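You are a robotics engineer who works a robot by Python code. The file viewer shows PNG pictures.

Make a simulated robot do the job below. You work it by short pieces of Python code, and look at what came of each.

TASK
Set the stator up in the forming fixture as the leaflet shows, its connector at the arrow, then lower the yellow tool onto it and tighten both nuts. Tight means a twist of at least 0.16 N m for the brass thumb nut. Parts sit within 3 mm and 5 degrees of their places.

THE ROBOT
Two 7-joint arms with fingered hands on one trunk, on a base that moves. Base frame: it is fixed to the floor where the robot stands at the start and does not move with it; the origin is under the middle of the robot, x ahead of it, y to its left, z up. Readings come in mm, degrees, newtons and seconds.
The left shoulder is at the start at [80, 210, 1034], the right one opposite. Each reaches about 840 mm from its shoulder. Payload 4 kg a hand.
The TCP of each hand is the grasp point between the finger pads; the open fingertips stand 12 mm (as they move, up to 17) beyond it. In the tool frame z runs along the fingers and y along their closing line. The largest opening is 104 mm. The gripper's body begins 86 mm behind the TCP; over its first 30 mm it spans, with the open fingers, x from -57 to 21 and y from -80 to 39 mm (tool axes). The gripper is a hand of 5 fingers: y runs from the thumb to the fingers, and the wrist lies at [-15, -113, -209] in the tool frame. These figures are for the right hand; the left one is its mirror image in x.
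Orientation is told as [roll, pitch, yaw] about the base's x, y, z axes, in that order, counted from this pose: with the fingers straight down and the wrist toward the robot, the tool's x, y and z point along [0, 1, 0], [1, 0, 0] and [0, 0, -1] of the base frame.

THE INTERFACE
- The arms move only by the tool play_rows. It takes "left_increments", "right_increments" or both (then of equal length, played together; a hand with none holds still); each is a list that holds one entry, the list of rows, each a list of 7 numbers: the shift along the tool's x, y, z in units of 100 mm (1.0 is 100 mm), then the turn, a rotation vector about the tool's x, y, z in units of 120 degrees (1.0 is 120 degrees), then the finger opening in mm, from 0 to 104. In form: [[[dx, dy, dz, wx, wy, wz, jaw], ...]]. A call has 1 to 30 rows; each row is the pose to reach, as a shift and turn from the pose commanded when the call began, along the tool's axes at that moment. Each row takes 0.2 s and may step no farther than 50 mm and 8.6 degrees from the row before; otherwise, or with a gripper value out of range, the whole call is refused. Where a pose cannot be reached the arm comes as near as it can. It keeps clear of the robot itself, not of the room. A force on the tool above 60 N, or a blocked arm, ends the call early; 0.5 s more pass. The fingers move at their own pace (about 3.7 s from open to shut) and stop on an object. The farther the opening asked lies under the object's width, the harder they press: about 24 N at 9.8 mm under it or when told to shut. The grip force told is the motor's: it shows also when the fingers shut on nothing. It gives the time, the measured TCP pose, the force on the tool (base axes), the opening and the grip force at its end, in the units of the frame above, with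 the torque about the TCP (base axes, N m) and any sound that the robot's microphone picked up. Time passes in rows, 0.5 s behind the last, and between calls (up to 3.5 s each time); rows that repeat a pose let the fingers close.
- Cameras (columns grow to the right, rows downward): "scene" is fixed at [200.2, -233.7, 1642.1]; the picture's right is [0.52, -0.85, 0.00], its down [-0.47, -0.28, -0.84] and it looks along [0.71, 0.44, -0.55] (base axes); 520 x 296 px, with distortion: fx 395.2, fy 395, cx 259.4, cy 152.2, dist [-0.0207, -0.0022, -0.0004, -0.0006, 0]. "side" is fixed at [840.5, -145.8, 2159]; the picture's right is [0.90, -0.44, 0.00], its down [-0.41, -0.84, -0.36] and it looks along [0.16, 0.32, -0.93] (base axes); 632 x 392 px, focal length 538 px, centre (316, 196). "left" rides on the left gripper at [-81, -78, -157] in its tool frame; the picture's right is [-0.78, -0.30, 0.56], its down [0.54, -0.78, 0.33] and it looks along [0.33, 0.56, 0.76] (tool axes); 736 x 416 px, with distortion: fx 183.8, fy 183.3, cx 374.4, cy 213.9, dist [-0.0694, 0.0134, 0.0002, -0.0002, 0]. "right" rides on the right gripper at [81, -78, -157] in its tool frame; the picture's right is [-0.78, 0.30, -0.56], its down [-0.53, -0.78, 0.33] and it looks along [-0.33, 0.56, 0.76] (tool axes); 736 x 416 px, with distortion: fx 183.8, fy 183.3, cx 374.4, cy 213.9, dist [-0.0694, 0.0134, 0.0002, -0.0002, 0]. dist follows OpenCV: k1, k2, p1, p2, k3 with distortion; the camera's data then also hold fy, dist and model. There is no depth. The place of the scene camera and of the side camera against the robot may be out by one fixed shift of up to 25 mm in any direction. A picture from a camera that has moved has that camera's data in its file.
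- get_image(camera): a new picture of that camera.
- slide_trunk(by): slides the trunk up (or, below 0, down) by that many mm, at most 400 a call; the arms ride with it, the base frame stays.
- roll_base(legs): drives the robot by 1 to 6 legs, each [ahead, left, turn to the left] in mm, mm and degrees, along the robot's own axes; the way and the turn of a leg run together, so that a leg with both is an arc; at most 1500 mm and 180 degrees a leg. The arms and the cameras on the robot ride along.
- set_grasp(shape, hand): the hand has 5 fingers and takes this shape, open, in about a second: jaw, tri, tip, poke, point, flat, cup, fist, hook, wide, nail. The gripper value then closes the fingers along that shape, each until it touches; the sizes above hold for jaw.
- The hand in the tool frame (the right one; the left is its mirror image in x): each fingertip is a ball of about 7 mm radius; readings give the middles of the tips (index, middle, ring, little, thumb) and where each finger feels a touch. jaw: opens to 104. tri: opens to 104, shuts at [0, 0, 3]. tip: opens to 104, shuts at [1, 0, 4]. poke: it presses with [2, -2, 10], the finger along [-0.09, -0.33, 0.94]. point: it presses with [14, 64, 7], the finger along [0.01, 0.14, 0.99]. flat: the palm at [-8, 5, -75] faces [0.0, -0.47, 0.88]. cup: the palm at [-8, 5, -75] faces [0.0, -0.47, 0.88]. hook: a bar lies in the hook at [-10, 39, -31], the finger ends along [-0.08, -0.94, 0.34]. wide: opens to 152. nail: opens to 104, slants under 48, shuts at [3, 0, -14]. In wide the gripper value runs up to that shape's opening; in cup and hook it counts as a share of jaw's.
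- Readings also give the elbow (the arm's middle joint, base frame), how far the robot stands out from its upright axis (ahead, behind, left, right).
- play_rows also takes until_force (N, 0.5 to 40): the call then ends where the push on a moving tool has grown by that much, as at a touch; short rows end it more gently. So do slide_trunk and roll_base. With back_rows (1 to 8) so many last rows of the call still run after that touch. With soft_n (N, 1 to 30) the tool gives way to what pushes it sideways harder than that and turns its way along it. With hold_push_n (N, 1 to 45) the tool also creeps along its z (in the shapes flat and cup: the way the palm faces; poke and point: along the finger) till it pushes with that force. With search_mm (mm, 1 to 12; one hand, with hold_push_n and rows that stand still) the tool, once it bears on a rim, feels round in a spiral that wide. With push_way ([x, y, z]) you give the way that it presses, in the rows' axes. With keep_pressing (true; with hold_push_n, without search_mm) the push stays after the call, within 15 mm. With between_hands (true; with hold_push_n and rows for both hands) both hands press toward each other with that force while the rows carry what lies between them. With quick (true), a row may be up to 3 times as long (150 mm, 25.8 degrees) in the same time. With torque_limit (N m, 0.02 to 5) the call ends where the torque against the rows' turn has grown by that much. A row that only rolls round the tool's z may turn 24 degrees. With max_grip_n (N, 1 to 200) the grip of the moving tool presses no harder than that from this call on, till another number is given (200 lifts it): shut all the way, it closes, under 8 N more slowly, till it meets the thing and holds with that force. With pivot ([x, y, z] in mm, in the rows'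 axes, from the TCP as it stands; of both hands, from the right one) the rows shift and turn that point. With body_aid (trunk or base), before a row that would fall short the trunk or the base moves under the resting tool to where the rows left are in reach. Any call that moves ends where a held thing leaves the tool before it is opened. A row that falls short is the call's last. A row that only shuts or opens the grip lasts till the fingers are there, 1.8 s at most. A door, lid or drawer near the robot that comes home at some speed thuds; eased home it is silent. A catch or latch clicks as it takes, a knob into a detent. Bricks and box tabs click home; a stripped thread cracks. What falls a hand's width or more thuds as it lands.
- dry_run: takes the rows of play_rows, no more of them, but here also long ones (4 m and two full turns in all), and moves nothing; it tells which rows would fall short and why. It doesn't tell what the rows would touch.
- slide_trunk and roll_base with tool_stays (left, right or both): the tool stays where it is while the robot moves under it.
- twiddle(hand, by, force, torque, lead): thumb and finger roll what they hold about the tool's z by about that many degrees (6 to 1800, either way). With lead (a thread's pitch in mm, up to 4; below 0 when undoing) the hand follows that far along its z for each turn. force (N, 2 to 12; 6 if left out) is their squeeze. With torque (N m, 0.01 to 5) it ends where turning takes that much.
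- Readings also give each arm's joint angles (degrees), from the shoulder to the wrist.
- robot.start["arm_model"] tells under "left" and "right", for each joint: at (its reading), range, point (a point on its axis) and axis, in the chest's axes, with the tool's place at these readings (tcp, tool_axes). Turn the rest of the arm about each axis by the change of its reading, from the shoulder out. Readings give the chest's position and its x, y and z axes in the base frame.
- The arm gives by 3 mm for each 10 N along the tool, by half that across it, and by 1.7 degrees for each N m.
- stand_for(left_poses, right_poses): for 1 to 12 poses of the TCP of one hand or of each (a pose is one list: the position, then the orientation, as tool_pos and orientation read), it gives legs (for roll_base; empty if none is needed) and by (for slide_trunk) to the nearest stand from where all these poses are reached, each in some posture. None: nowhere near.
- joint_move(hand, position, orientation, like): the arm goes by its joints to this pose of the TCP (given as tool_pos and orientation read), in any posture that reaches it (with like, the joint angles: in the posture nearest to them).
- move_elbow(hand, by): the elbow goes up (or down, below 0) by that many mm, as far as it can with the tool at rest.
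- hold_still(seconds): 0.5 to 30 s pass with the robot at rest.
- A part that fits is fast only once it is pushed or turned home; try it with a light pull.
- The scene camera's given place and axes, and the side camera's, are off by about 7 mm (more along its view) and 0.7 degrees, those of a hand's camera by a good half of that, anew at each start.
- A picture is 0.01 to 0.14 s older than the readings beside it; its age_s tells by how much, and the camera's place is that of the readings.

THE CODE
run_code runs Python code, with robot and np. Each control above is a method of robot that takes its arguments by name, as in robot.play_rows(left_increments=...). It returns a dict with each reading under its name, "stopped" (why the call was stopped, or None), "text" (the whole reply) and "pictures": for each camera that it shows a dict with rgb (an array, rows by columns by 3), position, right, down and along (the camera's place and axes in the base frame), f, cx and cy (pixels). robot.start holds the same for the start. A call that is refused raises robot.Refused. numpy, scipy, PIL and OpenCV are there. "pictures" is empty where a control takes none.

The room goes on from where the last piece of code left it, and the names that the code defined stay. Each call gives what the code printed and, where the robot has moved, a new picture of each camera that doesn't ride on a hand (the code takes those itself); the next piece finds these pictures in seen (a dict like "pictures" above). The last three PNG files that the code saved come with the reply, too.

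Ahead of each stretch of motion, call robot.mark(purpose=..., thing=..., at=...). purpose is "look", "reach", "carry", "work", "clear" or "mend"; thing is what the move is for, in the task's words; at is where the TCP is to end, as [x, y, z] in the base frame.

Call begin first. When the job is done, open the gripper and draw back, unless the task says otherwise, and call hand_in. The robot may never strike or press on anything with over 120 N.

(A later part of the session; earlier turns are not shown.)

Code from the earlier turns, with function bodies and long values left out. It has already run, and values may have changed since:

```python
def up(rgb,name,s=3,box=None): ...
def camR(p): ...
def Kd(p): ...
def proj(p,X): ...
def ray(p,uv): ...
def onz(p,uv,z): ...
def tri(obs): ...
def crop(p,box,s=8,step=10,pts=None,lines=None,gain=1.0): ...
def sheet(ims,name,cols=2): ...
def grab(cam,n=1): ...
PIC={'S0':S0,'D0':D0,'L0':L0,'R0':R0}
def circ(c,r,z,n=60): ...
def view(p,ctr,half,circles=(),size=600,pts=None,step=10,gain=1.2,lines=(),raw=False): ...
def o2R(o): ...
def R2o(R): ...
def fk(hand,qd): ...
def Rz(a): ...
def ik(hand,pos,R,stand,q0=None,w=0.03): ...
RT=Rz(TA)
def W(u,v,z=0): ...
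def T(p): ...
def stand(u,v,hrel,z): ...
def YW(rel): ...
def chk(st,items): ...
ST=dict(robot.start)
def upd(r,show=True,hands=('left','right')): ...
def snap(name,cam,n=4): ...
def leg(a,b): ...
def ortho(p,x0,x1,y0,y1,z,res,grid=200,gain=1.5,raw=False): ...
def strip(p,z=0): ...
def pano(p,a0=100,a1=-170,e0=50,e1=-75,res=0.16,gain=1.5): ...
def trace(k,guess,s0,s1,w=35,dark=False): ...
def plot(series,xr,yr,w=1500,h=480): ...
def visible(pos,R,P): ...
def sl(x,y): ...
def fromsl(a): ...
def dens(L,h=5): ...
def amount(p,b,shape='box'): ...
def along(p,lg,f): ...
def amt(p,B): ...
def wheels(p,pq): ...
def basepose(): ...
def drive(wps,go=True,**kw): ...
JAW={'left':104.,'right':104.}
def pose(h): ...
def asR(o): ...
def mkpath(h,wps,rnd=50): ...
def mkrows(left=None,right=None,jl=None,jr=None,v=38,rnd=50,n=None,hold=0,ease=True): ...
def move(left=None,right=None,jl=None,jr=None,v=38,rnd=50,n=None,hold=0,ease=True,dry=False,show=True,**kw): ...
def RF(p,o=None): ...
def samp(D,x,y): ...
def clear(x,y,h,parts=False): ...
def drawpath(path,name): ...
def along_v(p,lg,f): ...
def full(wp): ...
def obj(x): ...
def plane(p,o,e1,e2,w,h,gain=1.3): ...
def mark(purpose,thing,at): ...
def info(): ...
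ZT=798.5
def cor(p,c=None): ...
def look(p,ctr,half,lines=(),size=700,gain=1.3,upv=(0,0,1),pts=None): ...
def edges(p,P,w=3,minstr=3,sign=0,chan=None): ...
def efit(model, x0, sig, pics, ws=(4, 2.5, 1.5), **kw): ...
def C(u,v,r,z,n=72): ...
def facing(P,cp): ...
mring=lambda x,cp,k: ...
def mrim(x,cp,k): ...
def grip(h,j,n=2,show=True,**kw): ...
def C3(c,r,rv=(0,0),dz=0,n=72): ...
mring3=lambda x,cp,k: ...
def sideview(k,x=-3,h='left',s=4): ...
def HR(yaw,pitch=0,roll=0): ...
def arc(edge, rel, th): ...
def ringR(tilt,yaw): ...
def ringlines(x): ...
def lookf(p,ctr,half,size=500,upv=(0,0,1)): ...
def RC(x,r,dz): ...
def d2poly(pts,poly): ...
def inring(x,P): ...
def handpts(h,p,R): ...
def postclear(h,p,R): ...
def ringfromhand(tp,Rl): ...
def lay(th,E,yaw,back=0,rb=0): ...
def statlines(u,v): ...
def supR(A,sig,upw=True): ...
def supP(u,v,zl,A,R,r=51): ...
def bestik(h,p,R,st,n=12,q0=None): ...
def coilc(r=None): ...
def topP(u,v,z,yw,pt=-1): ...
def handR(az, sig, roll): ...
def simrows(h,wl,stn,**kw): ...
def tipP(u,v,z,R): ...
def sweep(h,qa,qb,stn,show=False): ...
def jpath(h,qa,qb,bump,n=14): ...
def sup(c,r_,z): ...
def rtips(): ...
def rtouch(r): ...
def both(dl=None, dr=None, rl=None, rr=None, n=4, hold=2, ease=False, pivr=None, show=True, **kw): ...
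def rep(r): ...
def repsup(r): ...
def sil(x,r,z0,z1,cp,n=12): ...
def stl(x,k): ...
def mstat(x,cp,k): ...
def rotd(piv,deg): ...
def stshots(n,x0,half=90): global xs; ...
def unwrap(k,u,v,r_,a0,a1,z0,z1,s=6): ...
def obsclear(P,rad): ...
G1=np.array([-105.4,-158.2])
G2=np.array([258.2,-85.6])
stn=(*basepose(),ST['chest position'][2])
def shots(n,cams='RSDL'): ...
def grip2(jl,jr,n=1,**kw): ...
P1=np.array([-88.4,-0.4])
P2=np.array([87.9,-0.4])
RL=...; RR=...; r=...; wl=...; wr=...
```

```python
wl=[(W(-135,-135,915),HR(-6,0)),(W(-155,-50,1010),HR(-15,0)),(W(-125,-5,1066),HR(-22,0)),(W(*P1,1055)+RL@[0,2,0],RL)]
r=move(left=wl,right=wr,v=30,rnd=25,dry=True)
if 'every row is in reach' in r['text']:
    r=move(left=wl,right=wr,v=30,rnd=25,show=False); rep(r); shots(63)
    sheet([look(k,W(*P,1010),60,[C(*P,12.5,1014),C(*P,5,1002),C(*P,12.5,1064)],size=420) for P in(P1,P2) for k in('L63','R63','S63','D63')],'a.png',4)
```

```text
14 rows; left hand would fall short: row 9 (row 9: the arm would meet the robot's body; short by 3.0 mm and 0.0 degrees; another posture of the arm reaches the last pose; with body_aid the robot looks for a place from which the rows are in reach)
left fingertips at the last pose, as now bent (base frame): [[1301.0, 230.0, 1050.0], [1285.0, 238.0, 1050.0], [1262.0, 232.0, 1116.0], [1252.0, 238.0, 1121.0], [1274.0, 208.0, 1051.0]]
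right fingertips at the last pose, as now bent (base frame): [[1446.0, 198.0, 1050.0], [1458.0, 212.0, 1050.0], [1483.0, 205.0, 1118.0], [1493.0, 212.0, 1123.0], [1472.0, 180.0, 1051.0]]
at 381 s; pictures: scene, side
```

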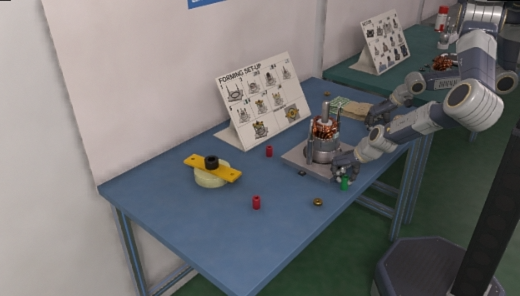

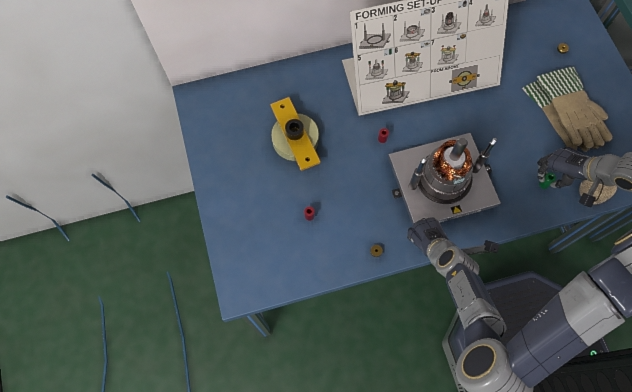

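```python
wl=[(W(-112,-148,960),HR(-6,0)),(W(-105,-65,1062),HR(-18,0)),(W(*P1,1056)+RL@[0,2,0],RL)]
vv=22; r=move(left=wl,right=wr,v=vv,rnd=30,dry=True)
if 'every row is in reach' not in r['text']:
    wl0=[(pose('left')[0]+[0,0,40],None)]; wr0=[(pose('right')[0]+[0,0,40],None)]
    move(left=wl0,right=wr0,v=20,show=False)
    rep(upd(robot.move_elbow(hand='left',by=-80),False)); vv=28
    r=move(left=wl,right=wr,v=vv,rnd=30,dry=True)
if 'every row is in reach' in r['text']:
    r=move(left=wl,right=wr,v=vv,rnd=30,show=False); rep(r); shots(63)
    sheet([look(k,W(*P,1010),60,[C(*P,12.5,1014),C(*P,5,1002),C(*P,12.5,1064)],size=420) for P in(P1,P2) for k in('L63','R63','S63','D63')],'a.png',4)
```

```text
18 rows; left hand would fall short: row 11 (row 11: the arm would meet the robot's body; short by 10.0 mm and 1.0 degrees; another posture of the arm reaches the last pose; with body_aid the robot looks for a place from which the rows are in reach)
left fingertips at the last pose, as now bent (base frame): [[1301.0, 230.0, 1051.0], [1285.0, 238.0, 1051.0], [1262.0, 232.0, 1117.0], [1252.0, 238.0, 1122.0], [1274.0, 208.0, 1052.0]]
right fingertips at the last pose, as now bent (base frame): [[1446.0, 198.0, 1050.0], [1458.0, 212.0, 1050.0], [1483.0, 205.0, 1118.0], [1493.0, 212.0, 1123.0], [1472.0, 180.0, 1051.0]]
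t 382.6 None
  left [-106.2 -157.9  878.1] [0.2, -0.1, 80.0] F [-0.3  0.5 -0.2] mean None M [ 0.02  0.02 -0.02] open 16.0 9.7 q [107, 70, -142, 98, 10, -16, 54]
     touch [[-6.0, 10.1, 3.8], [5.1, 7.5, 4.6], None, None, [-0.3, -15.0, 2.2]]
  right [257.1 -83.9 880.3] [0.0, 0.1, 109.8] F [-0.  -1.1 -0.1] mean None M [-0.03  0.01 -0.01] open 15.2 14.0 q [-21, -2, -15, 91, -5, -52, 8]
     touch [[5.4, 9.9, 4.2], [-8.2, 11.1, 4.7], None, None, [-2.6, -12.9, 3.1]]
13 rows; every row is in reach
left fingertips at the last pose, as now bent (base frame): [[1303.0, 232.0, 1052.0], [1286.0, 240.0, 1052.0], [1264.0, 236.0, 1122.0], [1253.0, 242.0, 1126.0], [1276.0, 210.0, 1053.0]]
right fingertips at the last pose, as now bent (base frame): [[1446.0, 198.0, 1049.0], [1458.0, 212.0, 1049.0], [1483.0, 206.0, 1119.0], [1493.0, 213.0, 1123.0], [1471.0, 181.0, 1050.0]]
t 384.5 None
  left [-110.5 -104.6 1014.4] [0.2, 0.1, 68.1] F [ 0.4  0.2 -1.1] mean None M [ 0.01 -0.01 -0.03] open 16.0 10.1 q [87, 104, -140, 109, 31, -4, 61]
     touch [[-5.7, 9.6, 4.3], [5.3, 8.5, 3.7], None, None, [0.2, -14.6, 3.4]]
  right [ 189.7  -50.5 1019.4] [-0.1, 0.1, 120.9] F [-0.   0.2 -1.1] mean None M [0.03 0.02 0.01] open 15.2 14.2 q [-25, 20, -17, 97, 5, -78, 2]
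     touch [[4.9, 9.0, 3.8], [-9.0, 12.0, 4.2], None, None, [-3.0, -12.1, 2.2]]
at 384 s; pictures: scene, side, a.png
```

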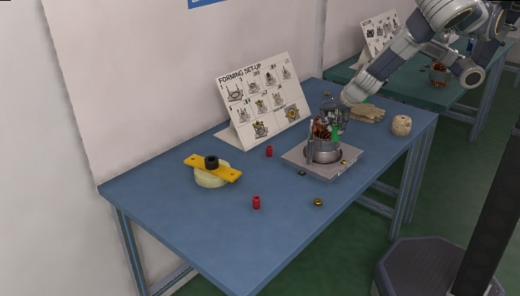

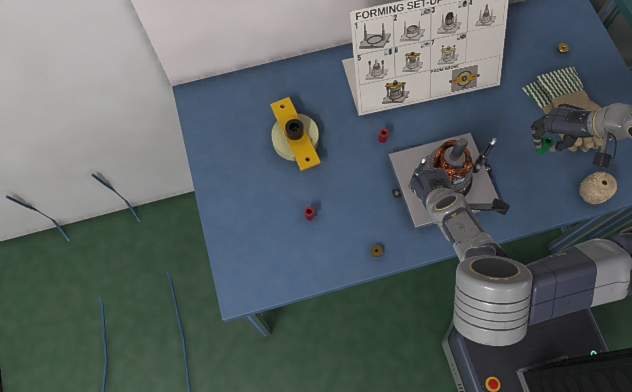

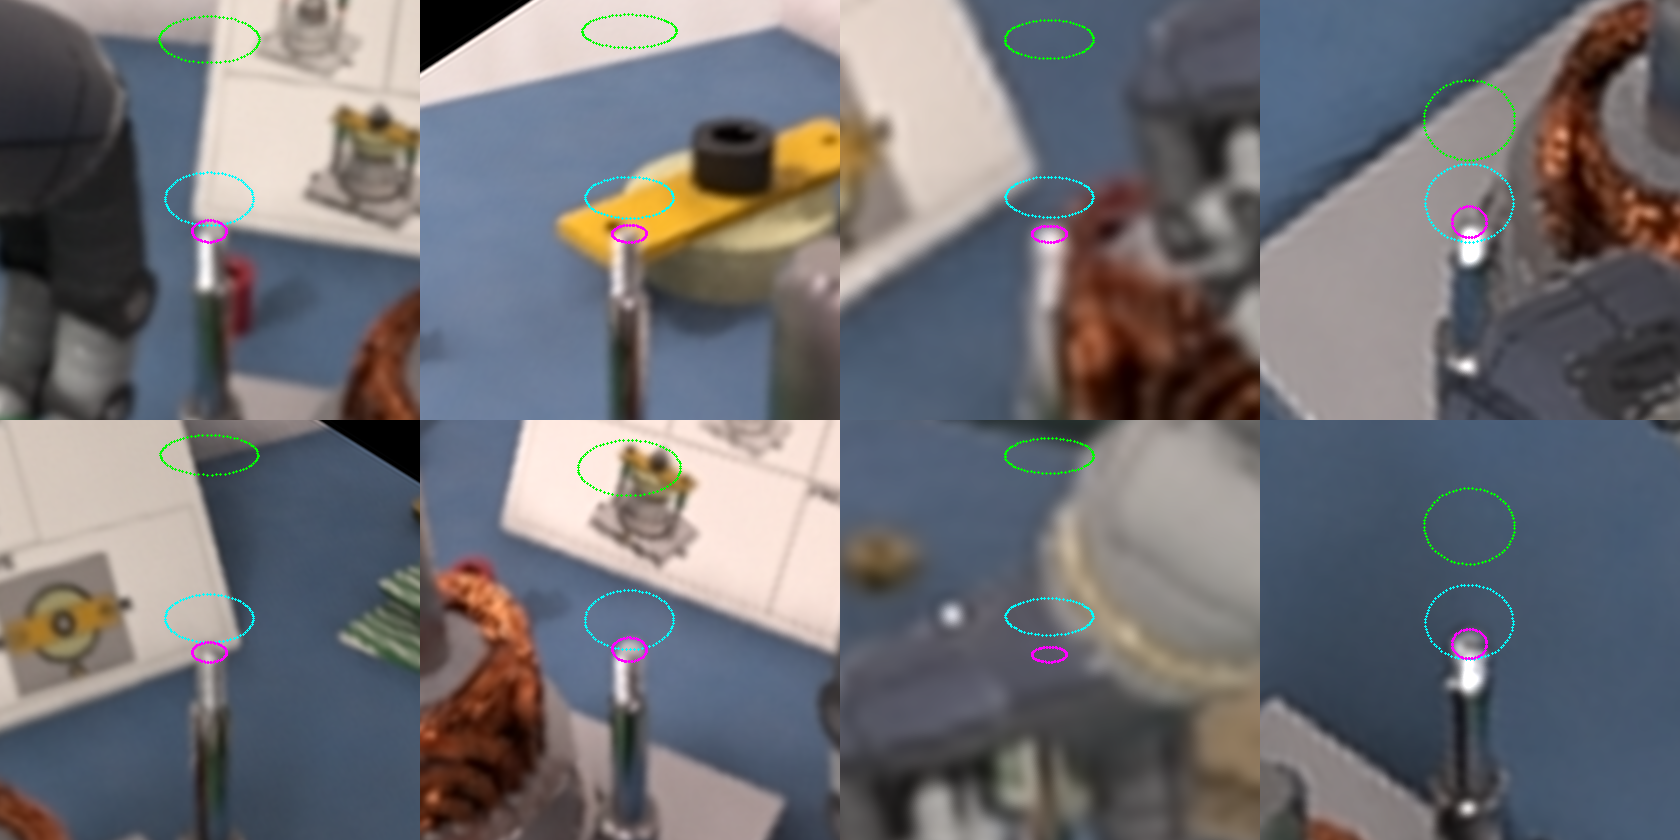

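```python
print(r['text']); info()
```

```text
time_s: 384.5
left_tool_pos: [1246.6, 125.1, 1014.4]
left_orientation: [0.2, 0.1, 68.1]
left_ft_force: [0.4, 0.1, -1.1]
left_torque: [0.01, -0.01, -0.03]
left_opening: 16.0
left_finger_force: 10.1
left_shape: tri
left_fingertips: [[-9.5, 13.9, 4.0], [8.7, 10.3, 3.4], [25.4, -5.4, -66.4], [37.0, -6.1, -70.7], [0.9, -20.5, 3.0]]
left_touch: [[-5.7, 9.6, 4.3], [5.3, 8.5, 3.7], -, -, [0.2, -14.6, 3.4]]
left_joint angles: [86.8, 103.7, -139.8, 109.0, 31.0, -3.7, 61.1]
left_elbow: [1090.7, -136.8, 1460.5]
left hand out of reach, approached as far as the arm can: row 7 (row 7: the arm would meet the robot's body; short by 4.0 mm and 0.0 degrees)
right_tool_pos: [1551.7, 125.7, 1019.4]
right_orientation: [-0.1, 0.1, 120.9]
right_ft_force: [0.0, 0.2, -1.1]
right_torque: [0.03, 0.01, 0.01]
right_opening: 15.2
right_finger_force: 14.2
right_shape: tri
right_fingertips: [[8.7, 11.4, 4.0], [-9.5, 15.2, 3.7], [-25.8, -4.3, -65.4], [-36.7, -5.2, -69.5], [-1.0, -17.4, 3.5]]
right_touch: [[4.9, 9.0, 3.8], [-9.0, 12.0, 4.2], -, -, [-3.0, -12.1, 2.2]]
right_joint angles: [-24.8, 19.6, -17.3, 96.6, 4.7, -78.3, 2.5]
right_elbow: [1769.7, -185.0, 1085.7]
left joints allow a turn about the tool's z of: [0.0, -150.0]
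right joints allow a turn about the tool's z of: [180.0, -180.0]
trunk travel left (down, up): [-747.0, 93.0]
robot x, y, heading: [1569.4, -307.6, 79.7]
stands out: [482.0, 270.0, 561.0, 293.0]
chest position: [1565.4, -305.4, 1371.9]
chest axes: [[0.1781, 0.984, -0.0023], [-0.984, 0.1781, -0.0016], [-0.0012, 0.0025, 1.0]]
stops so far: 11
elbows uvz [-218. -390. 1460.] [ 459. -318. 1086.] chest [1565.4, -305.4, 1371.9] tcp [-110.54 -104.63 1014.4 ] [ 189.73  -50.53 1019.4 ]
at 384 s; pictures: none, as the robot has not moved
```

```python
def manifold(h,p,R,q,stn,j=2,vals=()):
    q=np.array(q,float)
    for v_ in vals:
        for it in range(4):
            q0=q.copy(); q0[j]+=(v_-q[j])*1.5; q,e,pts=ik(h,p,R,stn,q0)
        print('  ',q.round(),round(e,1),T(pts[3]).round())
manifold('left',*pose('left'),ST['left_joint angles'],stn,2,range(-140,-50,10))
print([k for k in r if 'reach' in k or 'elbow' in k])
```

```text
[  86.  104. -141.  108.   31.   -3.   61.] 0.0 [-216. -386. 1460.]
   [  86.  104. -140.  108.   33.   -3.   60.] 0.0 [-216. -386. 1459.]
   [  86.  104. -140.  108.   36.   -3.   56.] 0.0 [-216. -387. 1459.]
   [  86.  103. -140.  108.   42.   -3.   51.] 0.0 [-216. -389. 1458.]
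   [  87.  103. -139.  108.   51.   -4.   41.] 0.0 [-217. -392. 1455.]
   [ 104.   81. -118.  108.   74.  -30.   -4.] 0.0 [-213. -483. 1338.]
   [ 107.   75. -114.  108.   72.  -36.   -7.] 0.0 [-202. -497. 1305.]
   [107.  18. -66. 108.  43. -87. -41.] 0.0 [  -2. -436. 1084.]
   [103.  15. -60. 108.  41. -89. -43.] 0.0 [   8. -426. 1081.]
['left_elbow', 'left hand out of reach, approached as far as the arm can', 'right_elbow']
at 384 s; pictures: none, as the robot has not moved
```

```python
_rep=rep
def rep(r):
    _rep(r)
    for k in r:
        if 'reach' in k or 'sound' in k or 'heard' in k: print('  !!',k,r[k])
r=move(left=[(W(-132,-22,1018),HR(-15,0))],right=[(W(135,-25,1056),HR(46,0))],v=24,show=False); rep(r)
r=upd(robot.move_elbow(hand='left',by=-250),False); rep(r); info()
```

```text
t 387.4 None
  left [-130.6  -22.2 1015.9] [-0.1, -0.4, 64.8] F [-1.   0.7 -0.2] mean None M [ 0.02 -0.03 -0.01] open 14.7 10.3 q [87, 86, -117, 93, 94, -26, -14]
     touch [[-7.2, 9.5, 4.7], [5.2, 7.9, 3.8], None, None, [0.2, -15.1, 3.5]]
  right [ 136.   -24.7 1056.6] [-0.1, -0.1, 125.5] F [ 0.3 -0.9 -0.6] mean None M [0.04 0.01 0.03] open 15.3 14.1 q [-29, 33, -18, 86, 9, -80, 2]
     touch [[4.9, 7.9, 3.2], [-6.5, 11.5, 3.7], None, None, [-1.1, -12.9, 3.6]]
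t 389.4 None
  left [-128.7  -22.1 1016.8] [-0.4, -0.2, 64.5] F [ 0.8  0.2 -0.4] mean None M [ 0.   -0.02  0.  ] open 14.7 9.5 q [83, 32, -56, 92, 50, -78, -35]
     touch [[-6.8, 10.4, 4.7], [5.5, 8.2, 3.9], None, None, [-0.8, -15.2, 3.3]]
  right [ 136.4  -24.6 1056.9] [0.0, -0.1, 125.5] F [-0.3 -0.8 -0.7] mean None M [ 0.05 -0.   -0.01] open 15.3 13.7 q [-29, 33, -18, 87, 9, -80, 3]
     touch [[5.5, 7.9, 4.6], [-6.8, 11.8, 3.5], None, None, [-0.5, -13.2, 2.7]]
elbows uvz [ -82. -387. 1112.] [ 425. -266. 1110.] chest [1564.7, -303.5, 1371.2] tcp [-128.69  -22.13 1016.8 ] [ 136.35  -24.59 1056.9 ]
at 389 s; pictures: scene, side
```

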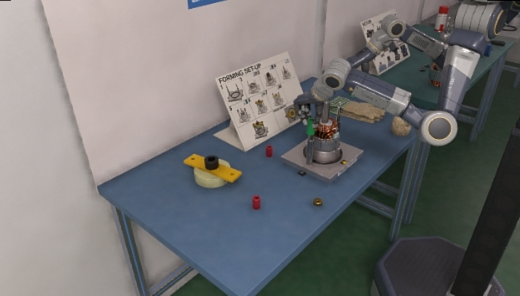

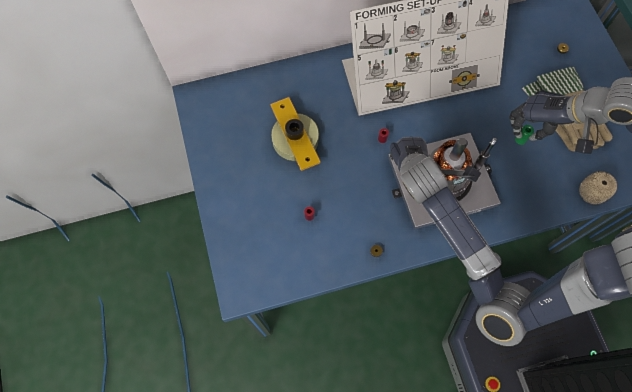

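```python
wl=[(W(-122,-18,1060),HR(-20,0)),(W(*P1,1055)+RL@[0,2.5,0],RL),(W(*P1,1050)+RL@[0,2.5,0],RL)]
wr=[(W(*P2,1055)+RR@[2,0.5,0],RR),(W(*P2,1050)+RR@[2,0.5,0],RR)]
r=move(left=wl,right=wr,v=18,rnd=12,show=False); rep(r); shots(64)
sheet([look(k,W(*P,1015),55,[C(*P,12.5,1009.7),C(*P,5,1002),C(*P,12.5,1059.7)],size=420) for P in(P1,P2) for k in('L64','R64','S64','D64')],'a.png',4)
```

```text
t 391.3 None
  left [ -89.8    1.9 1049.3] [-0.1, -0.1, 55.2] F [-0.   0.2 -0.4] mean None M [-0.01 -0.02 -0.03] open 15.3 10.3 q [75, 38, -56, 93, 54, -82, -34]
     touch [[-8.0, 10.4, 3.8], [5.9, 7.5, 4.1], None, None, [0.0, -14.3, 3.2]]
  right [  86.7   -0.7 1047.5] [-0.1, 0.0, 130.3] F [-0.5  0.5 -0.8] mean None M [0.05 0.01 0.  ] open 15.3 14.5 q [-32, 41, -18, 72, 12, -74, 0]
     touch [[4.3, 8.2, 3.4], [-6.7, 10.9, 2.3], None, None, [-1.1, -13.5, 3.1]]
at 391 s; pictures: scene, side, a.png
```

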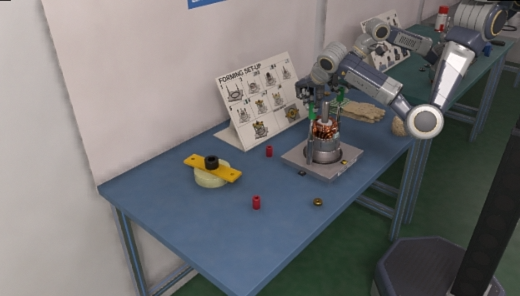

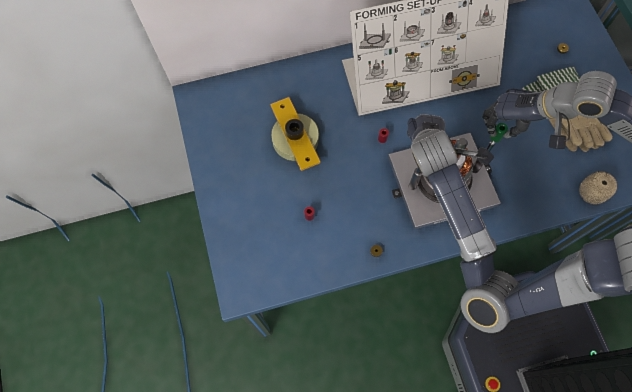

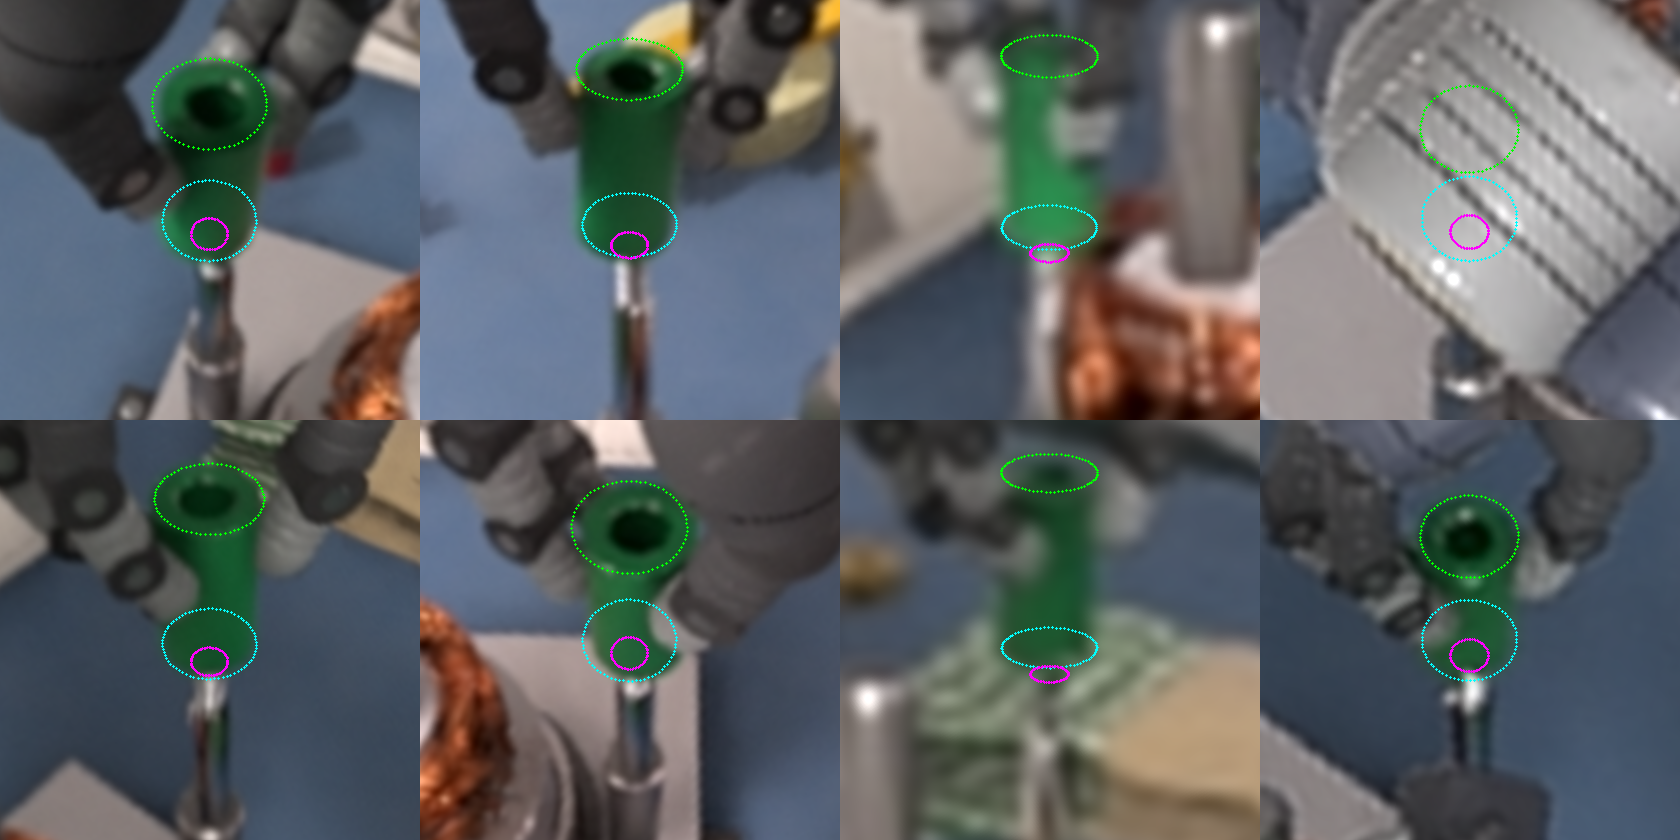

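```python
CMDR={h:pose(h)[1] for h in('left','right')}
pl,pr=pose('left')[0],pose('right')[0]
r=move(left=[(pl+RT@[0.4,1.2,-4],None),(pl+RT@[0.2,0.4,-88],None)],right=[(pr+[0,0,-4],None),(pr+[0,0,-86.3],None)],n=19,rnd=1,ease=False,until_force=4,show=False); rep(r); shots(65)
sheet([look(k,W(*P,955),60,[C(*P,12.5,923.4),C(*P,5,1002),C(*P,12.5,973.4)],size=420) for P in(P1,P2) for k in('L65','R65','S65')],'a.png',3)
```

```text
t 395.9 stopped in row 19 (right hand): the force on the tool changed by as much as was asked; the commanded pose now lies on the row's line, as far along as the tool got
  left [-89.7   2.6 964.7] [-0.1, -0.1, 55.3] F [ 1.1 -0.2  1.3] mean None M [ 0.04 -0.05  0.03] open 15.8 12.6 q [77, 29, -58, 84, 50, -72, -44]
     touch [[-6.7, 9.3, 3.7], [5.9, 7.6, 3.7], None, None, [0.0, -13.6, 3.5]]
  right [ 86.2  -1.8 963.8] [-0.2, 0.1, 130.1] F [ 0.7 -0.7 -0.1] mean None M [-0.03  0.    0.  ] open 15.1 13.7 q [-32, 36, -19, 63, 12, -60, -2]
     touch [[4.0, 8.1, 4.0], [-7.6, 10.6, 3.4], None, None, [-1.5, -13.1, 2.8]]
at 396 s; pictures: scene, side, a.png
```

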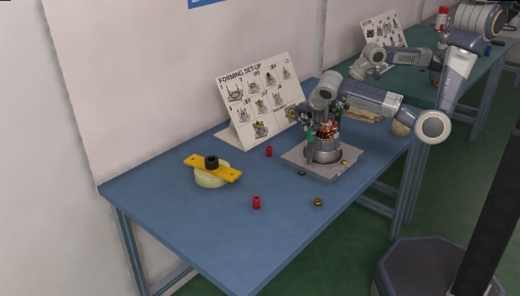

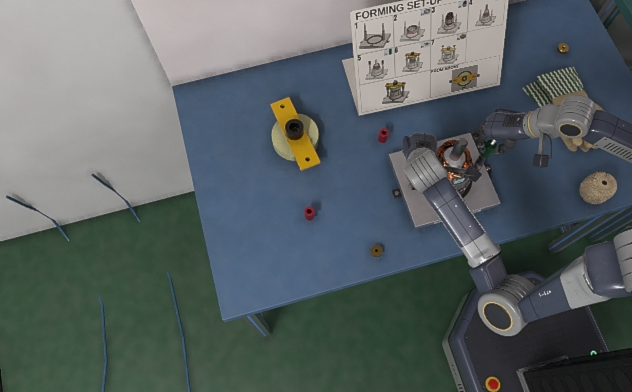

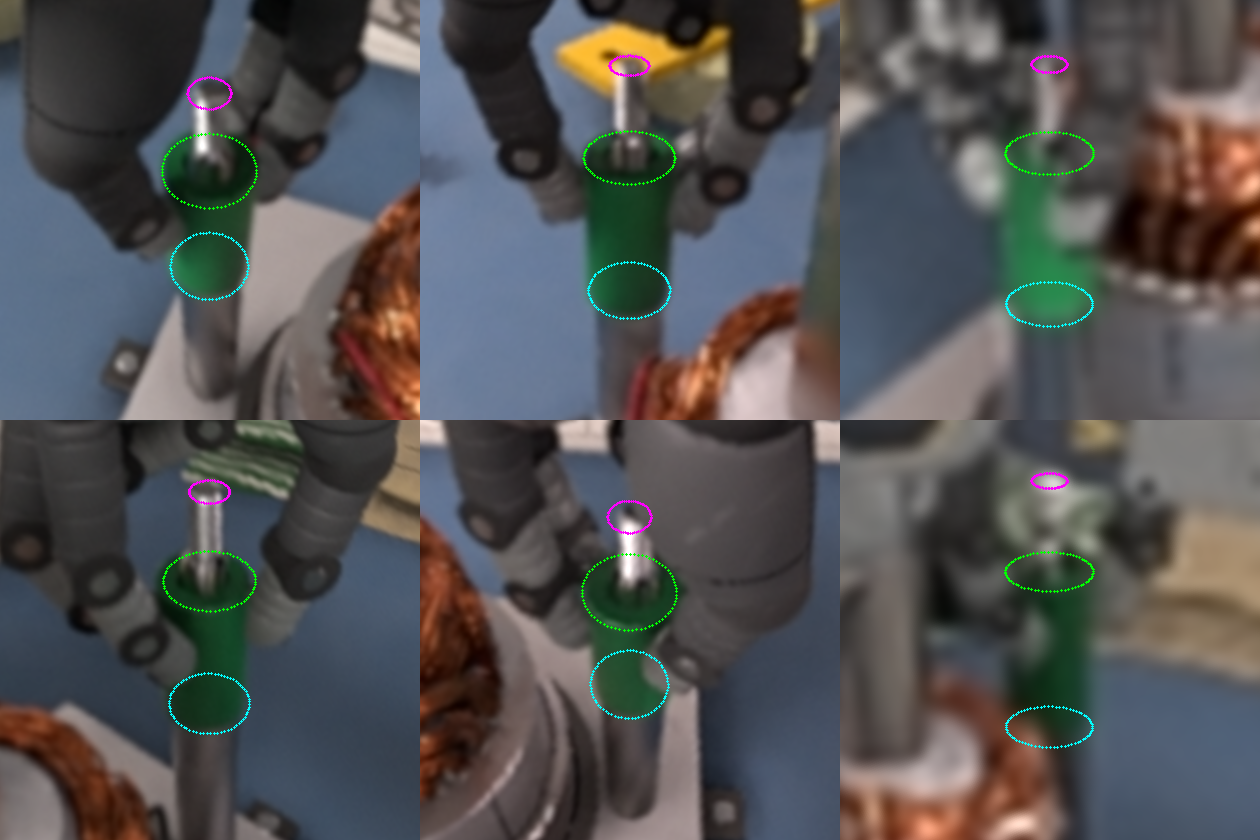

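```python
TK=np.array([-347.6,228.]); ct=W(*TK,840)
ims=[look(k,ct,135,[],size=560,gain=1.15) for k in('L40','L33','R63','L58','S41')]+[plane(PIC['D41'],W(TK[0]-135,TK[1]+135,845),RT@[270,0,0],RT@[0,-270,0],560,560,1.1)]
sheet(ims,'a.png',3)
sheet([plane(PIC[k],W(TK[0]-70,TK[1]+135,845),RT@[140,0,0],RT@[0,-270,0],420,810,1.1) for k in('L40','L33','L58','D41')],'b.png',4)
```

```text
at 396 s; pictures: a.png, b.png
```

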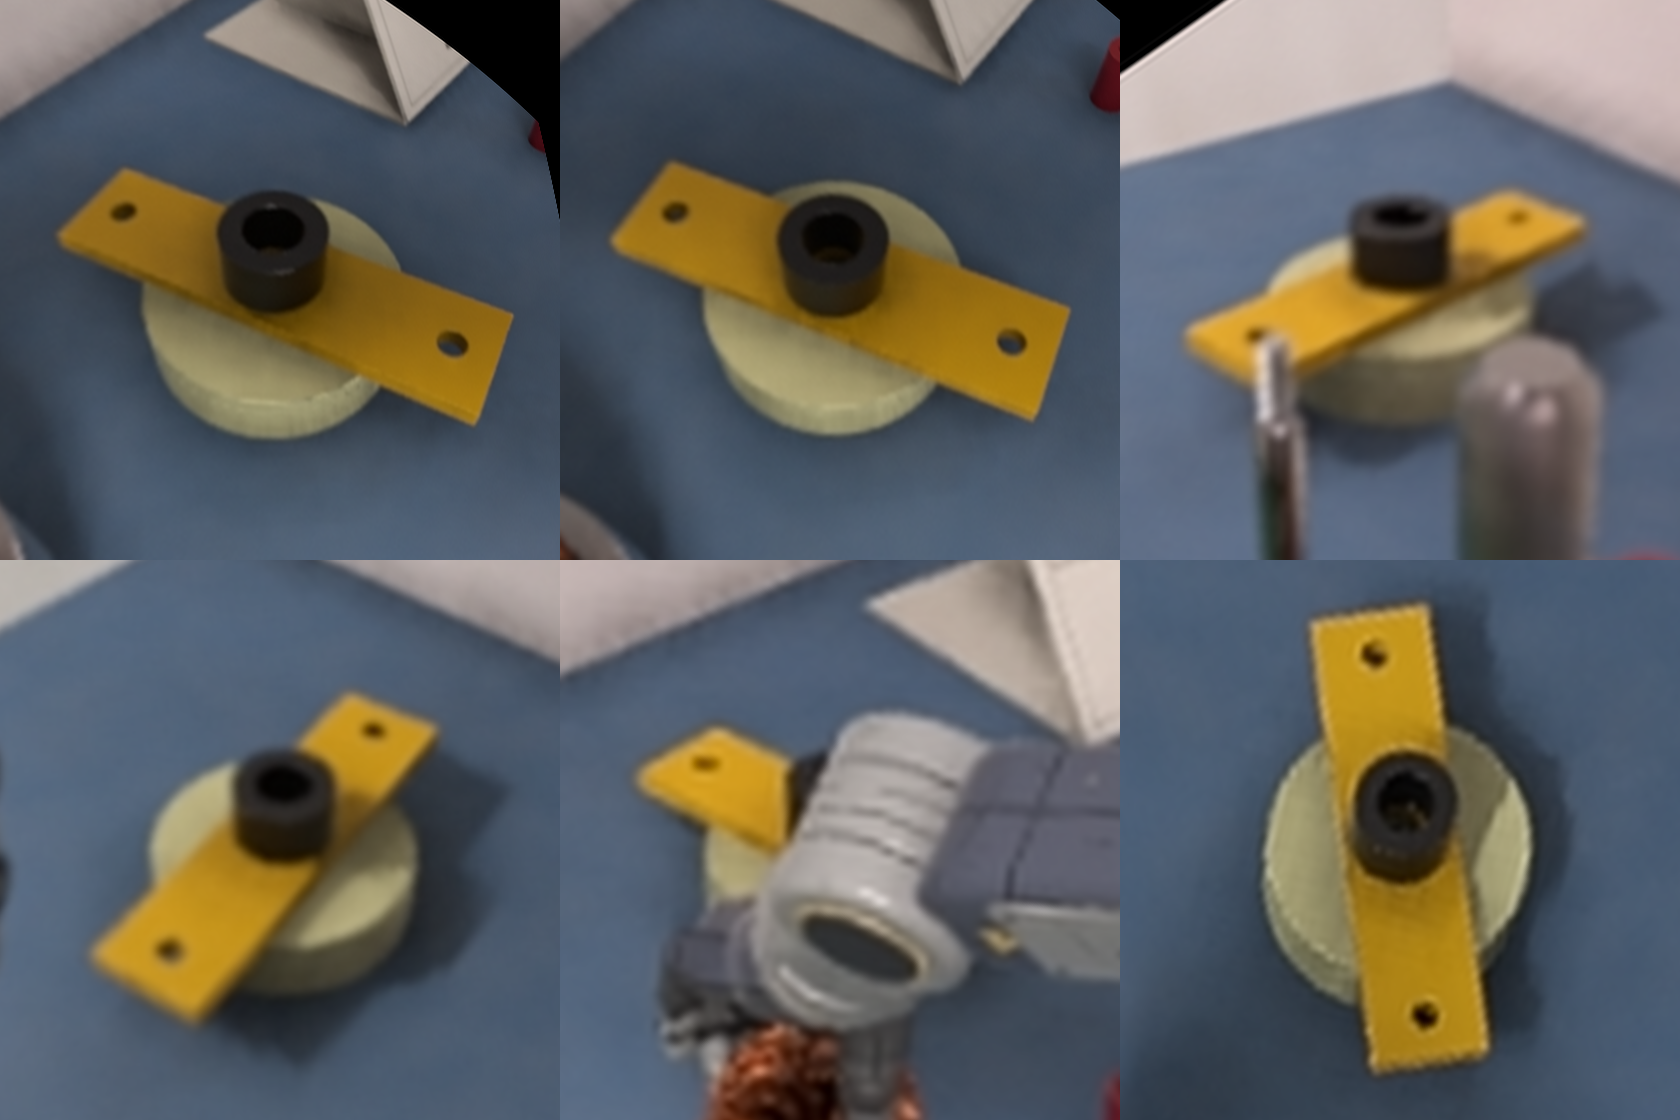

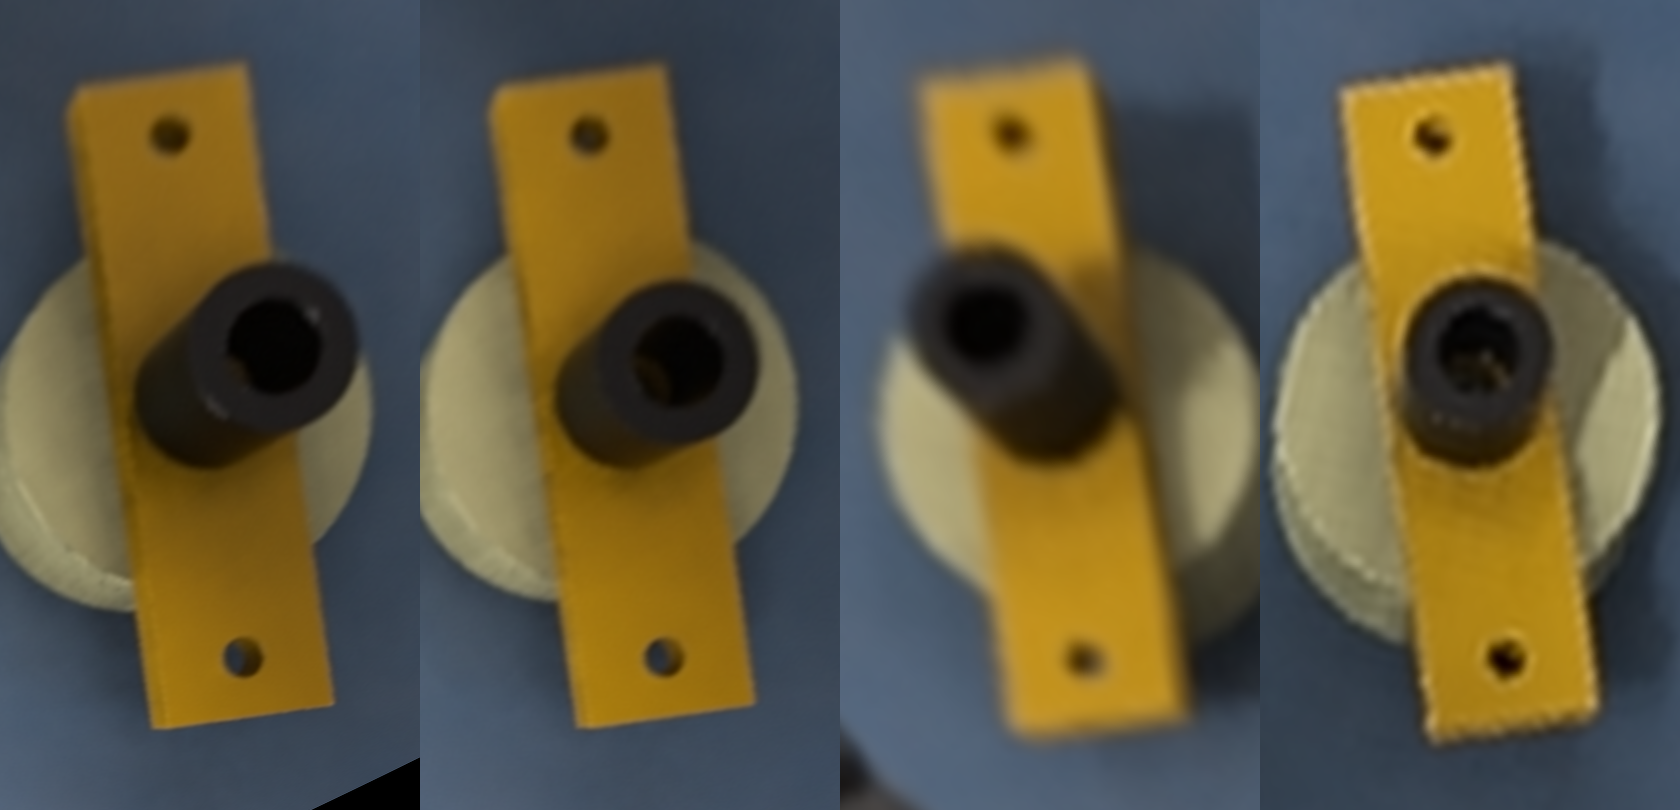

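```python
N1=np.array([-231.4,-137.4]); N2=np.array([487.9,298.3])
QL=ST['left_joint angles']; QR=ST['right_joint angles']
for z in(1250,):
    chk(stand(120,-385,0,z),[('tool','left',W(*TK,861),YW(50)),('nut2','right',W(*N2,810.5),YW(-10))])
for z in(1400,1440):
    chk(stand(120,-385,0,z),[('tool up','left',W(-200,130,1110),YW(0)),('tool over','left',W(0,0,1110),YW(-48)),('tool on','left',W(0,0,999),YW(-48)),('nut1','left',W(*N1,810.5),YW(0)),('n1 on','left',W(*P1,1010),YW(-25)),('n2 on','right',W(*P2,1010),YW(35))])
ims=[look(k,W(*N1,806),30,[C(*N1,16,813),C(*N1,16,ZT)],size=330,gain=1.1) for k in('L45','L48','R44','D41','L58')]+[look(k,W(*N2,806),30,[C(*N2,16,813),C(*N2,16,ZT)],size=330) for k in('D41','S41','R62','L63','L64')]
sheet(ims,'a.png',5)
```

```text
tool       left [ 43.  50. -48.  53.   8. -65.  50.] err 0.1 elbow [-250. -156. 1047.]
nut2       right [ 19.  49.  -5.  33.   9. -46.  -8.] err 0.0 elbow [ 402. -105. 1039.]
tool up    left [ 59.  37. -52.  99.  31. -83.   4.] err 0.0 elbow [-244. -233. 1154.]
tool over  left [ 62.  24. -70. 122.  42. -92. -18.] err 0.0 elbow [-200. -268. 1124.]
tool on    left [ 63.  -7. -57. 110.  24. -84. -53.] err 0.0 elbow [ -53. -344. 1104.]
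nut1       left [ 86. -19.  -9.  85.  38. -63. -94.] err 0.0 elbow [  28. -318. 1123.]
n1 on      left [ 69. -12. -47. 116.  19. -83. -48.] err 0.0 elbow [ -23. -347. 1110.]
n2 on      right [-25.   4. -12. 105.  -1. -73.   3.] err 0.0 elbow [ 334. -303. 1099.]
tool up    left [ 61.  32. -54.  97.  28. -77.   0.] err 0.0 elbow [-226. -250. 1180.]
tool over  left [ 70.  13. -75. 119.  35. -90. -30.] err 0.0 elbow [-153. -304. 1147.]
tool on    left [ 61. -11. -52. 104.  23. -78. -60.] err 0.0 elbow [ -36. -354. 1148.]
nut1       left [  88.  -16.  -11.   75.   40.  -58. -100.] err 0.0 elbow [  13. -314. 1158.]
n1 on      left [ 68. -15. -42. 110.  20. -76. -55.] err 0.0 elbow [  -8. -354. 1155.]
n2 on      right [-25.   1. -12. 100.  -1. -65.   2.] err 0.0 elbow [ 340. -316. 1139.]
at 396 s; pictures: a.png
```

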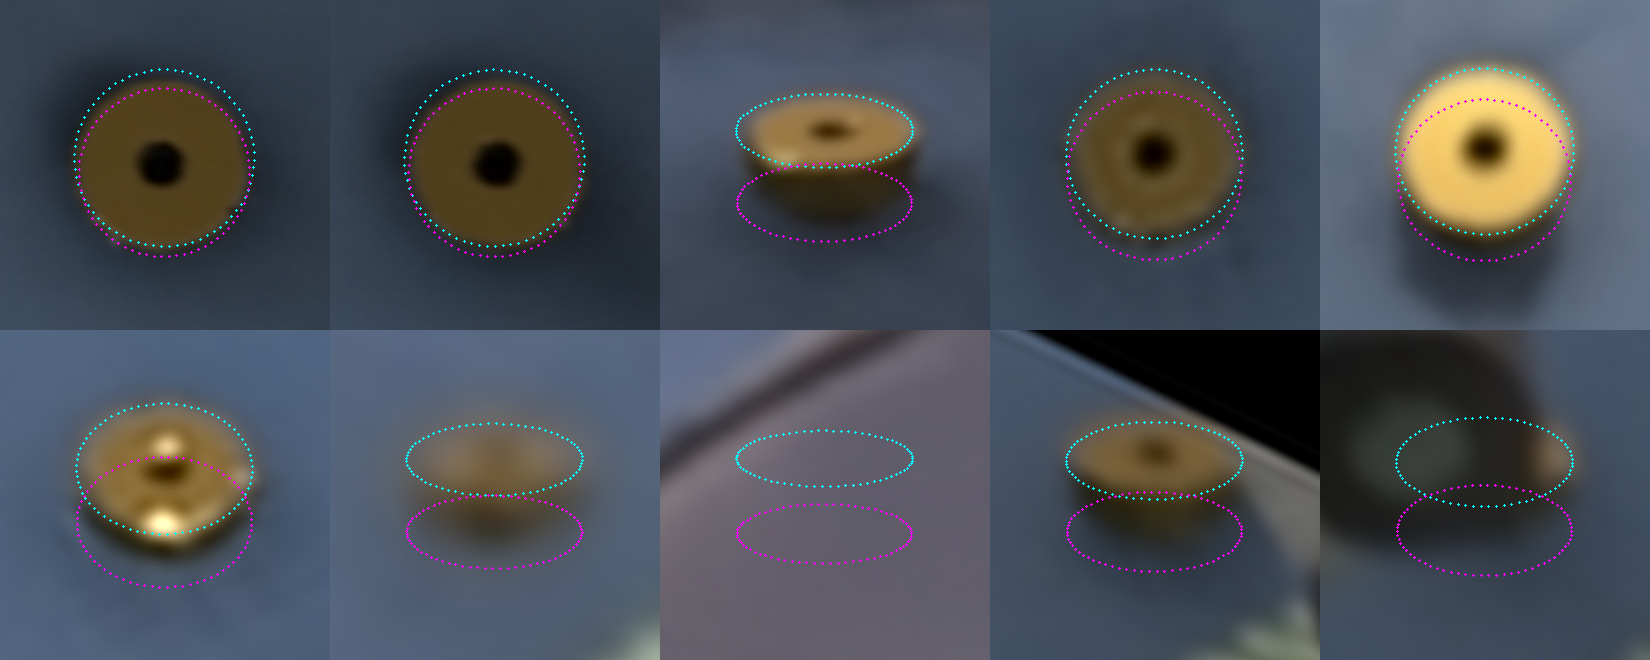

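```python
mark('clear','green spacers',W(*P1,1040))
r=grip2(46,46,1,max_grip_n=200)
bu=T(np.r_[basepose()[:2],0]); db=np.r_[np.array([120,-385])-bu[:2],1250-ST['chest position'][2]]; print(db)
RL,RR=HR(50,0),HR(-10,0)
pl,pr=pose('left')[0],pose('right')[0]
wl=[(pl+[0,0,75],None),(W(-140,55,1050),HR(5,0)),(W(*(np.r_[TK,915]-db)),RL)]
wr=[(pr+[0,0,85],None),(W(220,-10,1055),HR(35,0)),(W(*(np.r_[N2,865]-db)),RR)]
r=move(left=wl,right=wr,jl=72,v=40,rnd=20,dry=True)
if 'every row is in reach' in r['text']:
    mark('reach','yellow tool',W(*TK,861))
    r=move(left=wl,right=wr,jl=72,v=40,rnd=20,show=False); rep(r); info()
```

```text
t 397.6 None
  left [-89.9   2.8 964.2] [-0.1, -0.1, 55.3] F [0.3 0.2 0.4] mean [0.  0.  0.5] M [ 0.02 -0.02  0.02] open 46.7 0.1 q [77, 29, -58, 84, 50, -72, -44]
     touch None
  right [ 86.9  -1.  962.6] [-0.2, 0.1, 130.1] F [ 0.2 -0.1  0.8] mean [-0.1 -0.1  0.5] M [ 0.01 -0.01  0.02] open 46.3 0.1 q [-32, 36, -18, 63, 12, -60, -2]
     touch None
[-160.52   88.31 -122.5 ]
20 rows; every row is in reach
left fingertips at the last pose, as now bent (base frame): [[1203.0, 407.0, 1033.0], [1191.0, 397.0, 1033.0], [1201.0, 358.0, 1094.0], [1194.0, 350.0, 1100.0], [1236.0, 355.0, 1034.0]]
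right fingertips at the last pose, as now bent (base frame): [[2050.0, 333.0, 981.0], [2066.0, 327.0, 981.0], [2069.0, 286.0, 1041.0], [2079.0, 282.0, 1048.0], [2037.0, 273.0, 982.0]]
t 402.6 None
  left [-184.9  140.2 1037.9] [0.3, 0.0, 129.8] F [0.6 0.7 0.3] mean None M [-0.03 -0.01 -0.03] open 71.3 0.1 q [44, 52, -45, 62, 8, -75, 47]
     touch None
  right [648.3 212.  985.1] [0.3, 0.3, 70.1] F [ 0.4  0.2 -0.8] mean None M [0.02 0.   0.02] open 46.3 0.1 q [15, 49, 6, 44, 3, -56, -11]
     touch None
elbows uvz [ -94. -238. 1175.] [ 544. -192. 1163.] chest [1566.3, -302.5, 1372.7] tcp [-184.93  140.22 1037.9 ] [648.3  211.95 985.1 ]
at 403 s; pictures: scene, side
```

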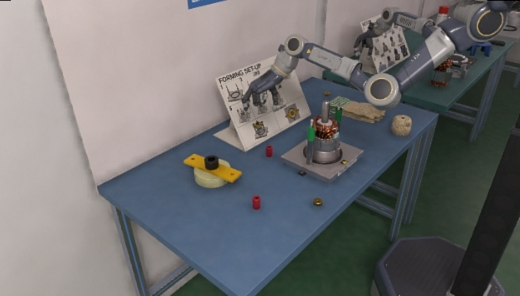

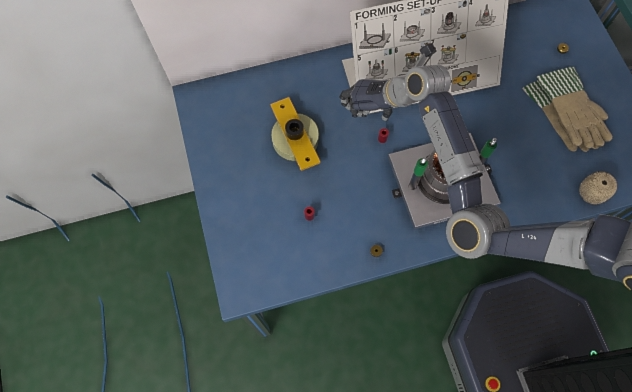

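```python
r=upd(robot.set_grasp(shape='tip',hand='right'),False); JAW['right']=104; print(r['right_fingertips'])
t1=W(120,-385); r=drive([(t1[0],t1[1],basepose()[2])]); 
if not r['stopped']:
    r=upd(robot.slide_trunk(by=-122),False); rep(r); info(); shots(66)
    sheet([look('L66',W(*TK,860),110,[C(*TK,24,876.8),C(-360.1,317.7,6.7,845),C(-335.5,143.3,6.7,845)],size=600),look('R66',W(*N2,820),70,[C(*N2,15,813),C(*N2,4,813)],size=600)],'a.png',2)
```

```text
[[-0.1, 58.5, 1.7], [-9.3, -3.7, -44.1], [-24.9, -6.7, -55.1], [-37.0, -8.0, -62.3], [0.1, -58.8, 2.2]]
[ 86. 161.  -0.] wheel clearance [ 911. 1213.  890. 1191.]
t 405.6 stopped: None {'stops so far': 11}
  left [1073.5, 491.8, 1036.8] [0.2, 0.0, 129.8] F [-0.2, -0.1, -0.7] M [0.02, -0.02, -0.01] open 71.3 grip 0.1 q [44, 52, -45, 62, 8, -75, 47]
  right [1905.5, 416.3, 985.6] [0.2, 0.3, 70.1] F [-0.2, -0.8, -0.1] M [0.02, -0.01, -0.02] open 98.2 grip 0.1 q [15, 49, 6, 44, 3, -57, -11]
[1422.8, -199.5, 79.9] [1422.8, -190.7, 1373.5] uv [ 119.08 -388.97    0.  ] out [755.0, 270.0, 532.0, 431.0]
t 407.7 None
  left [-343.5  225.1  916.2] [0.3, 0.0, 129.8] F [-0.1 -0.4  0.2] mean None M [-0.    0.01  0.  ] open 71.3 0.0 q [44, 52, -45, 61, 8, -75, 47]
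     touch None
  right [486.9 296.2 863.3] [0.3, 0.2, 70.1] F [0.4 0.1 0.5] mean None M [-0.02 -0.02 -0.01] open 98.2 0.1 q [15, 50, 5, 44, 3, -57, -11]
     touch None
elbows uvz [-258. -158. 1055.] [ 384. -101. 1040.] chest [1424.2, -190.7, 1249.4] tcp [-343.48  225.13  916.2 ] [486.93 296.16 863.3 ]
at 408 s; pictures: scene, side, a.png
```

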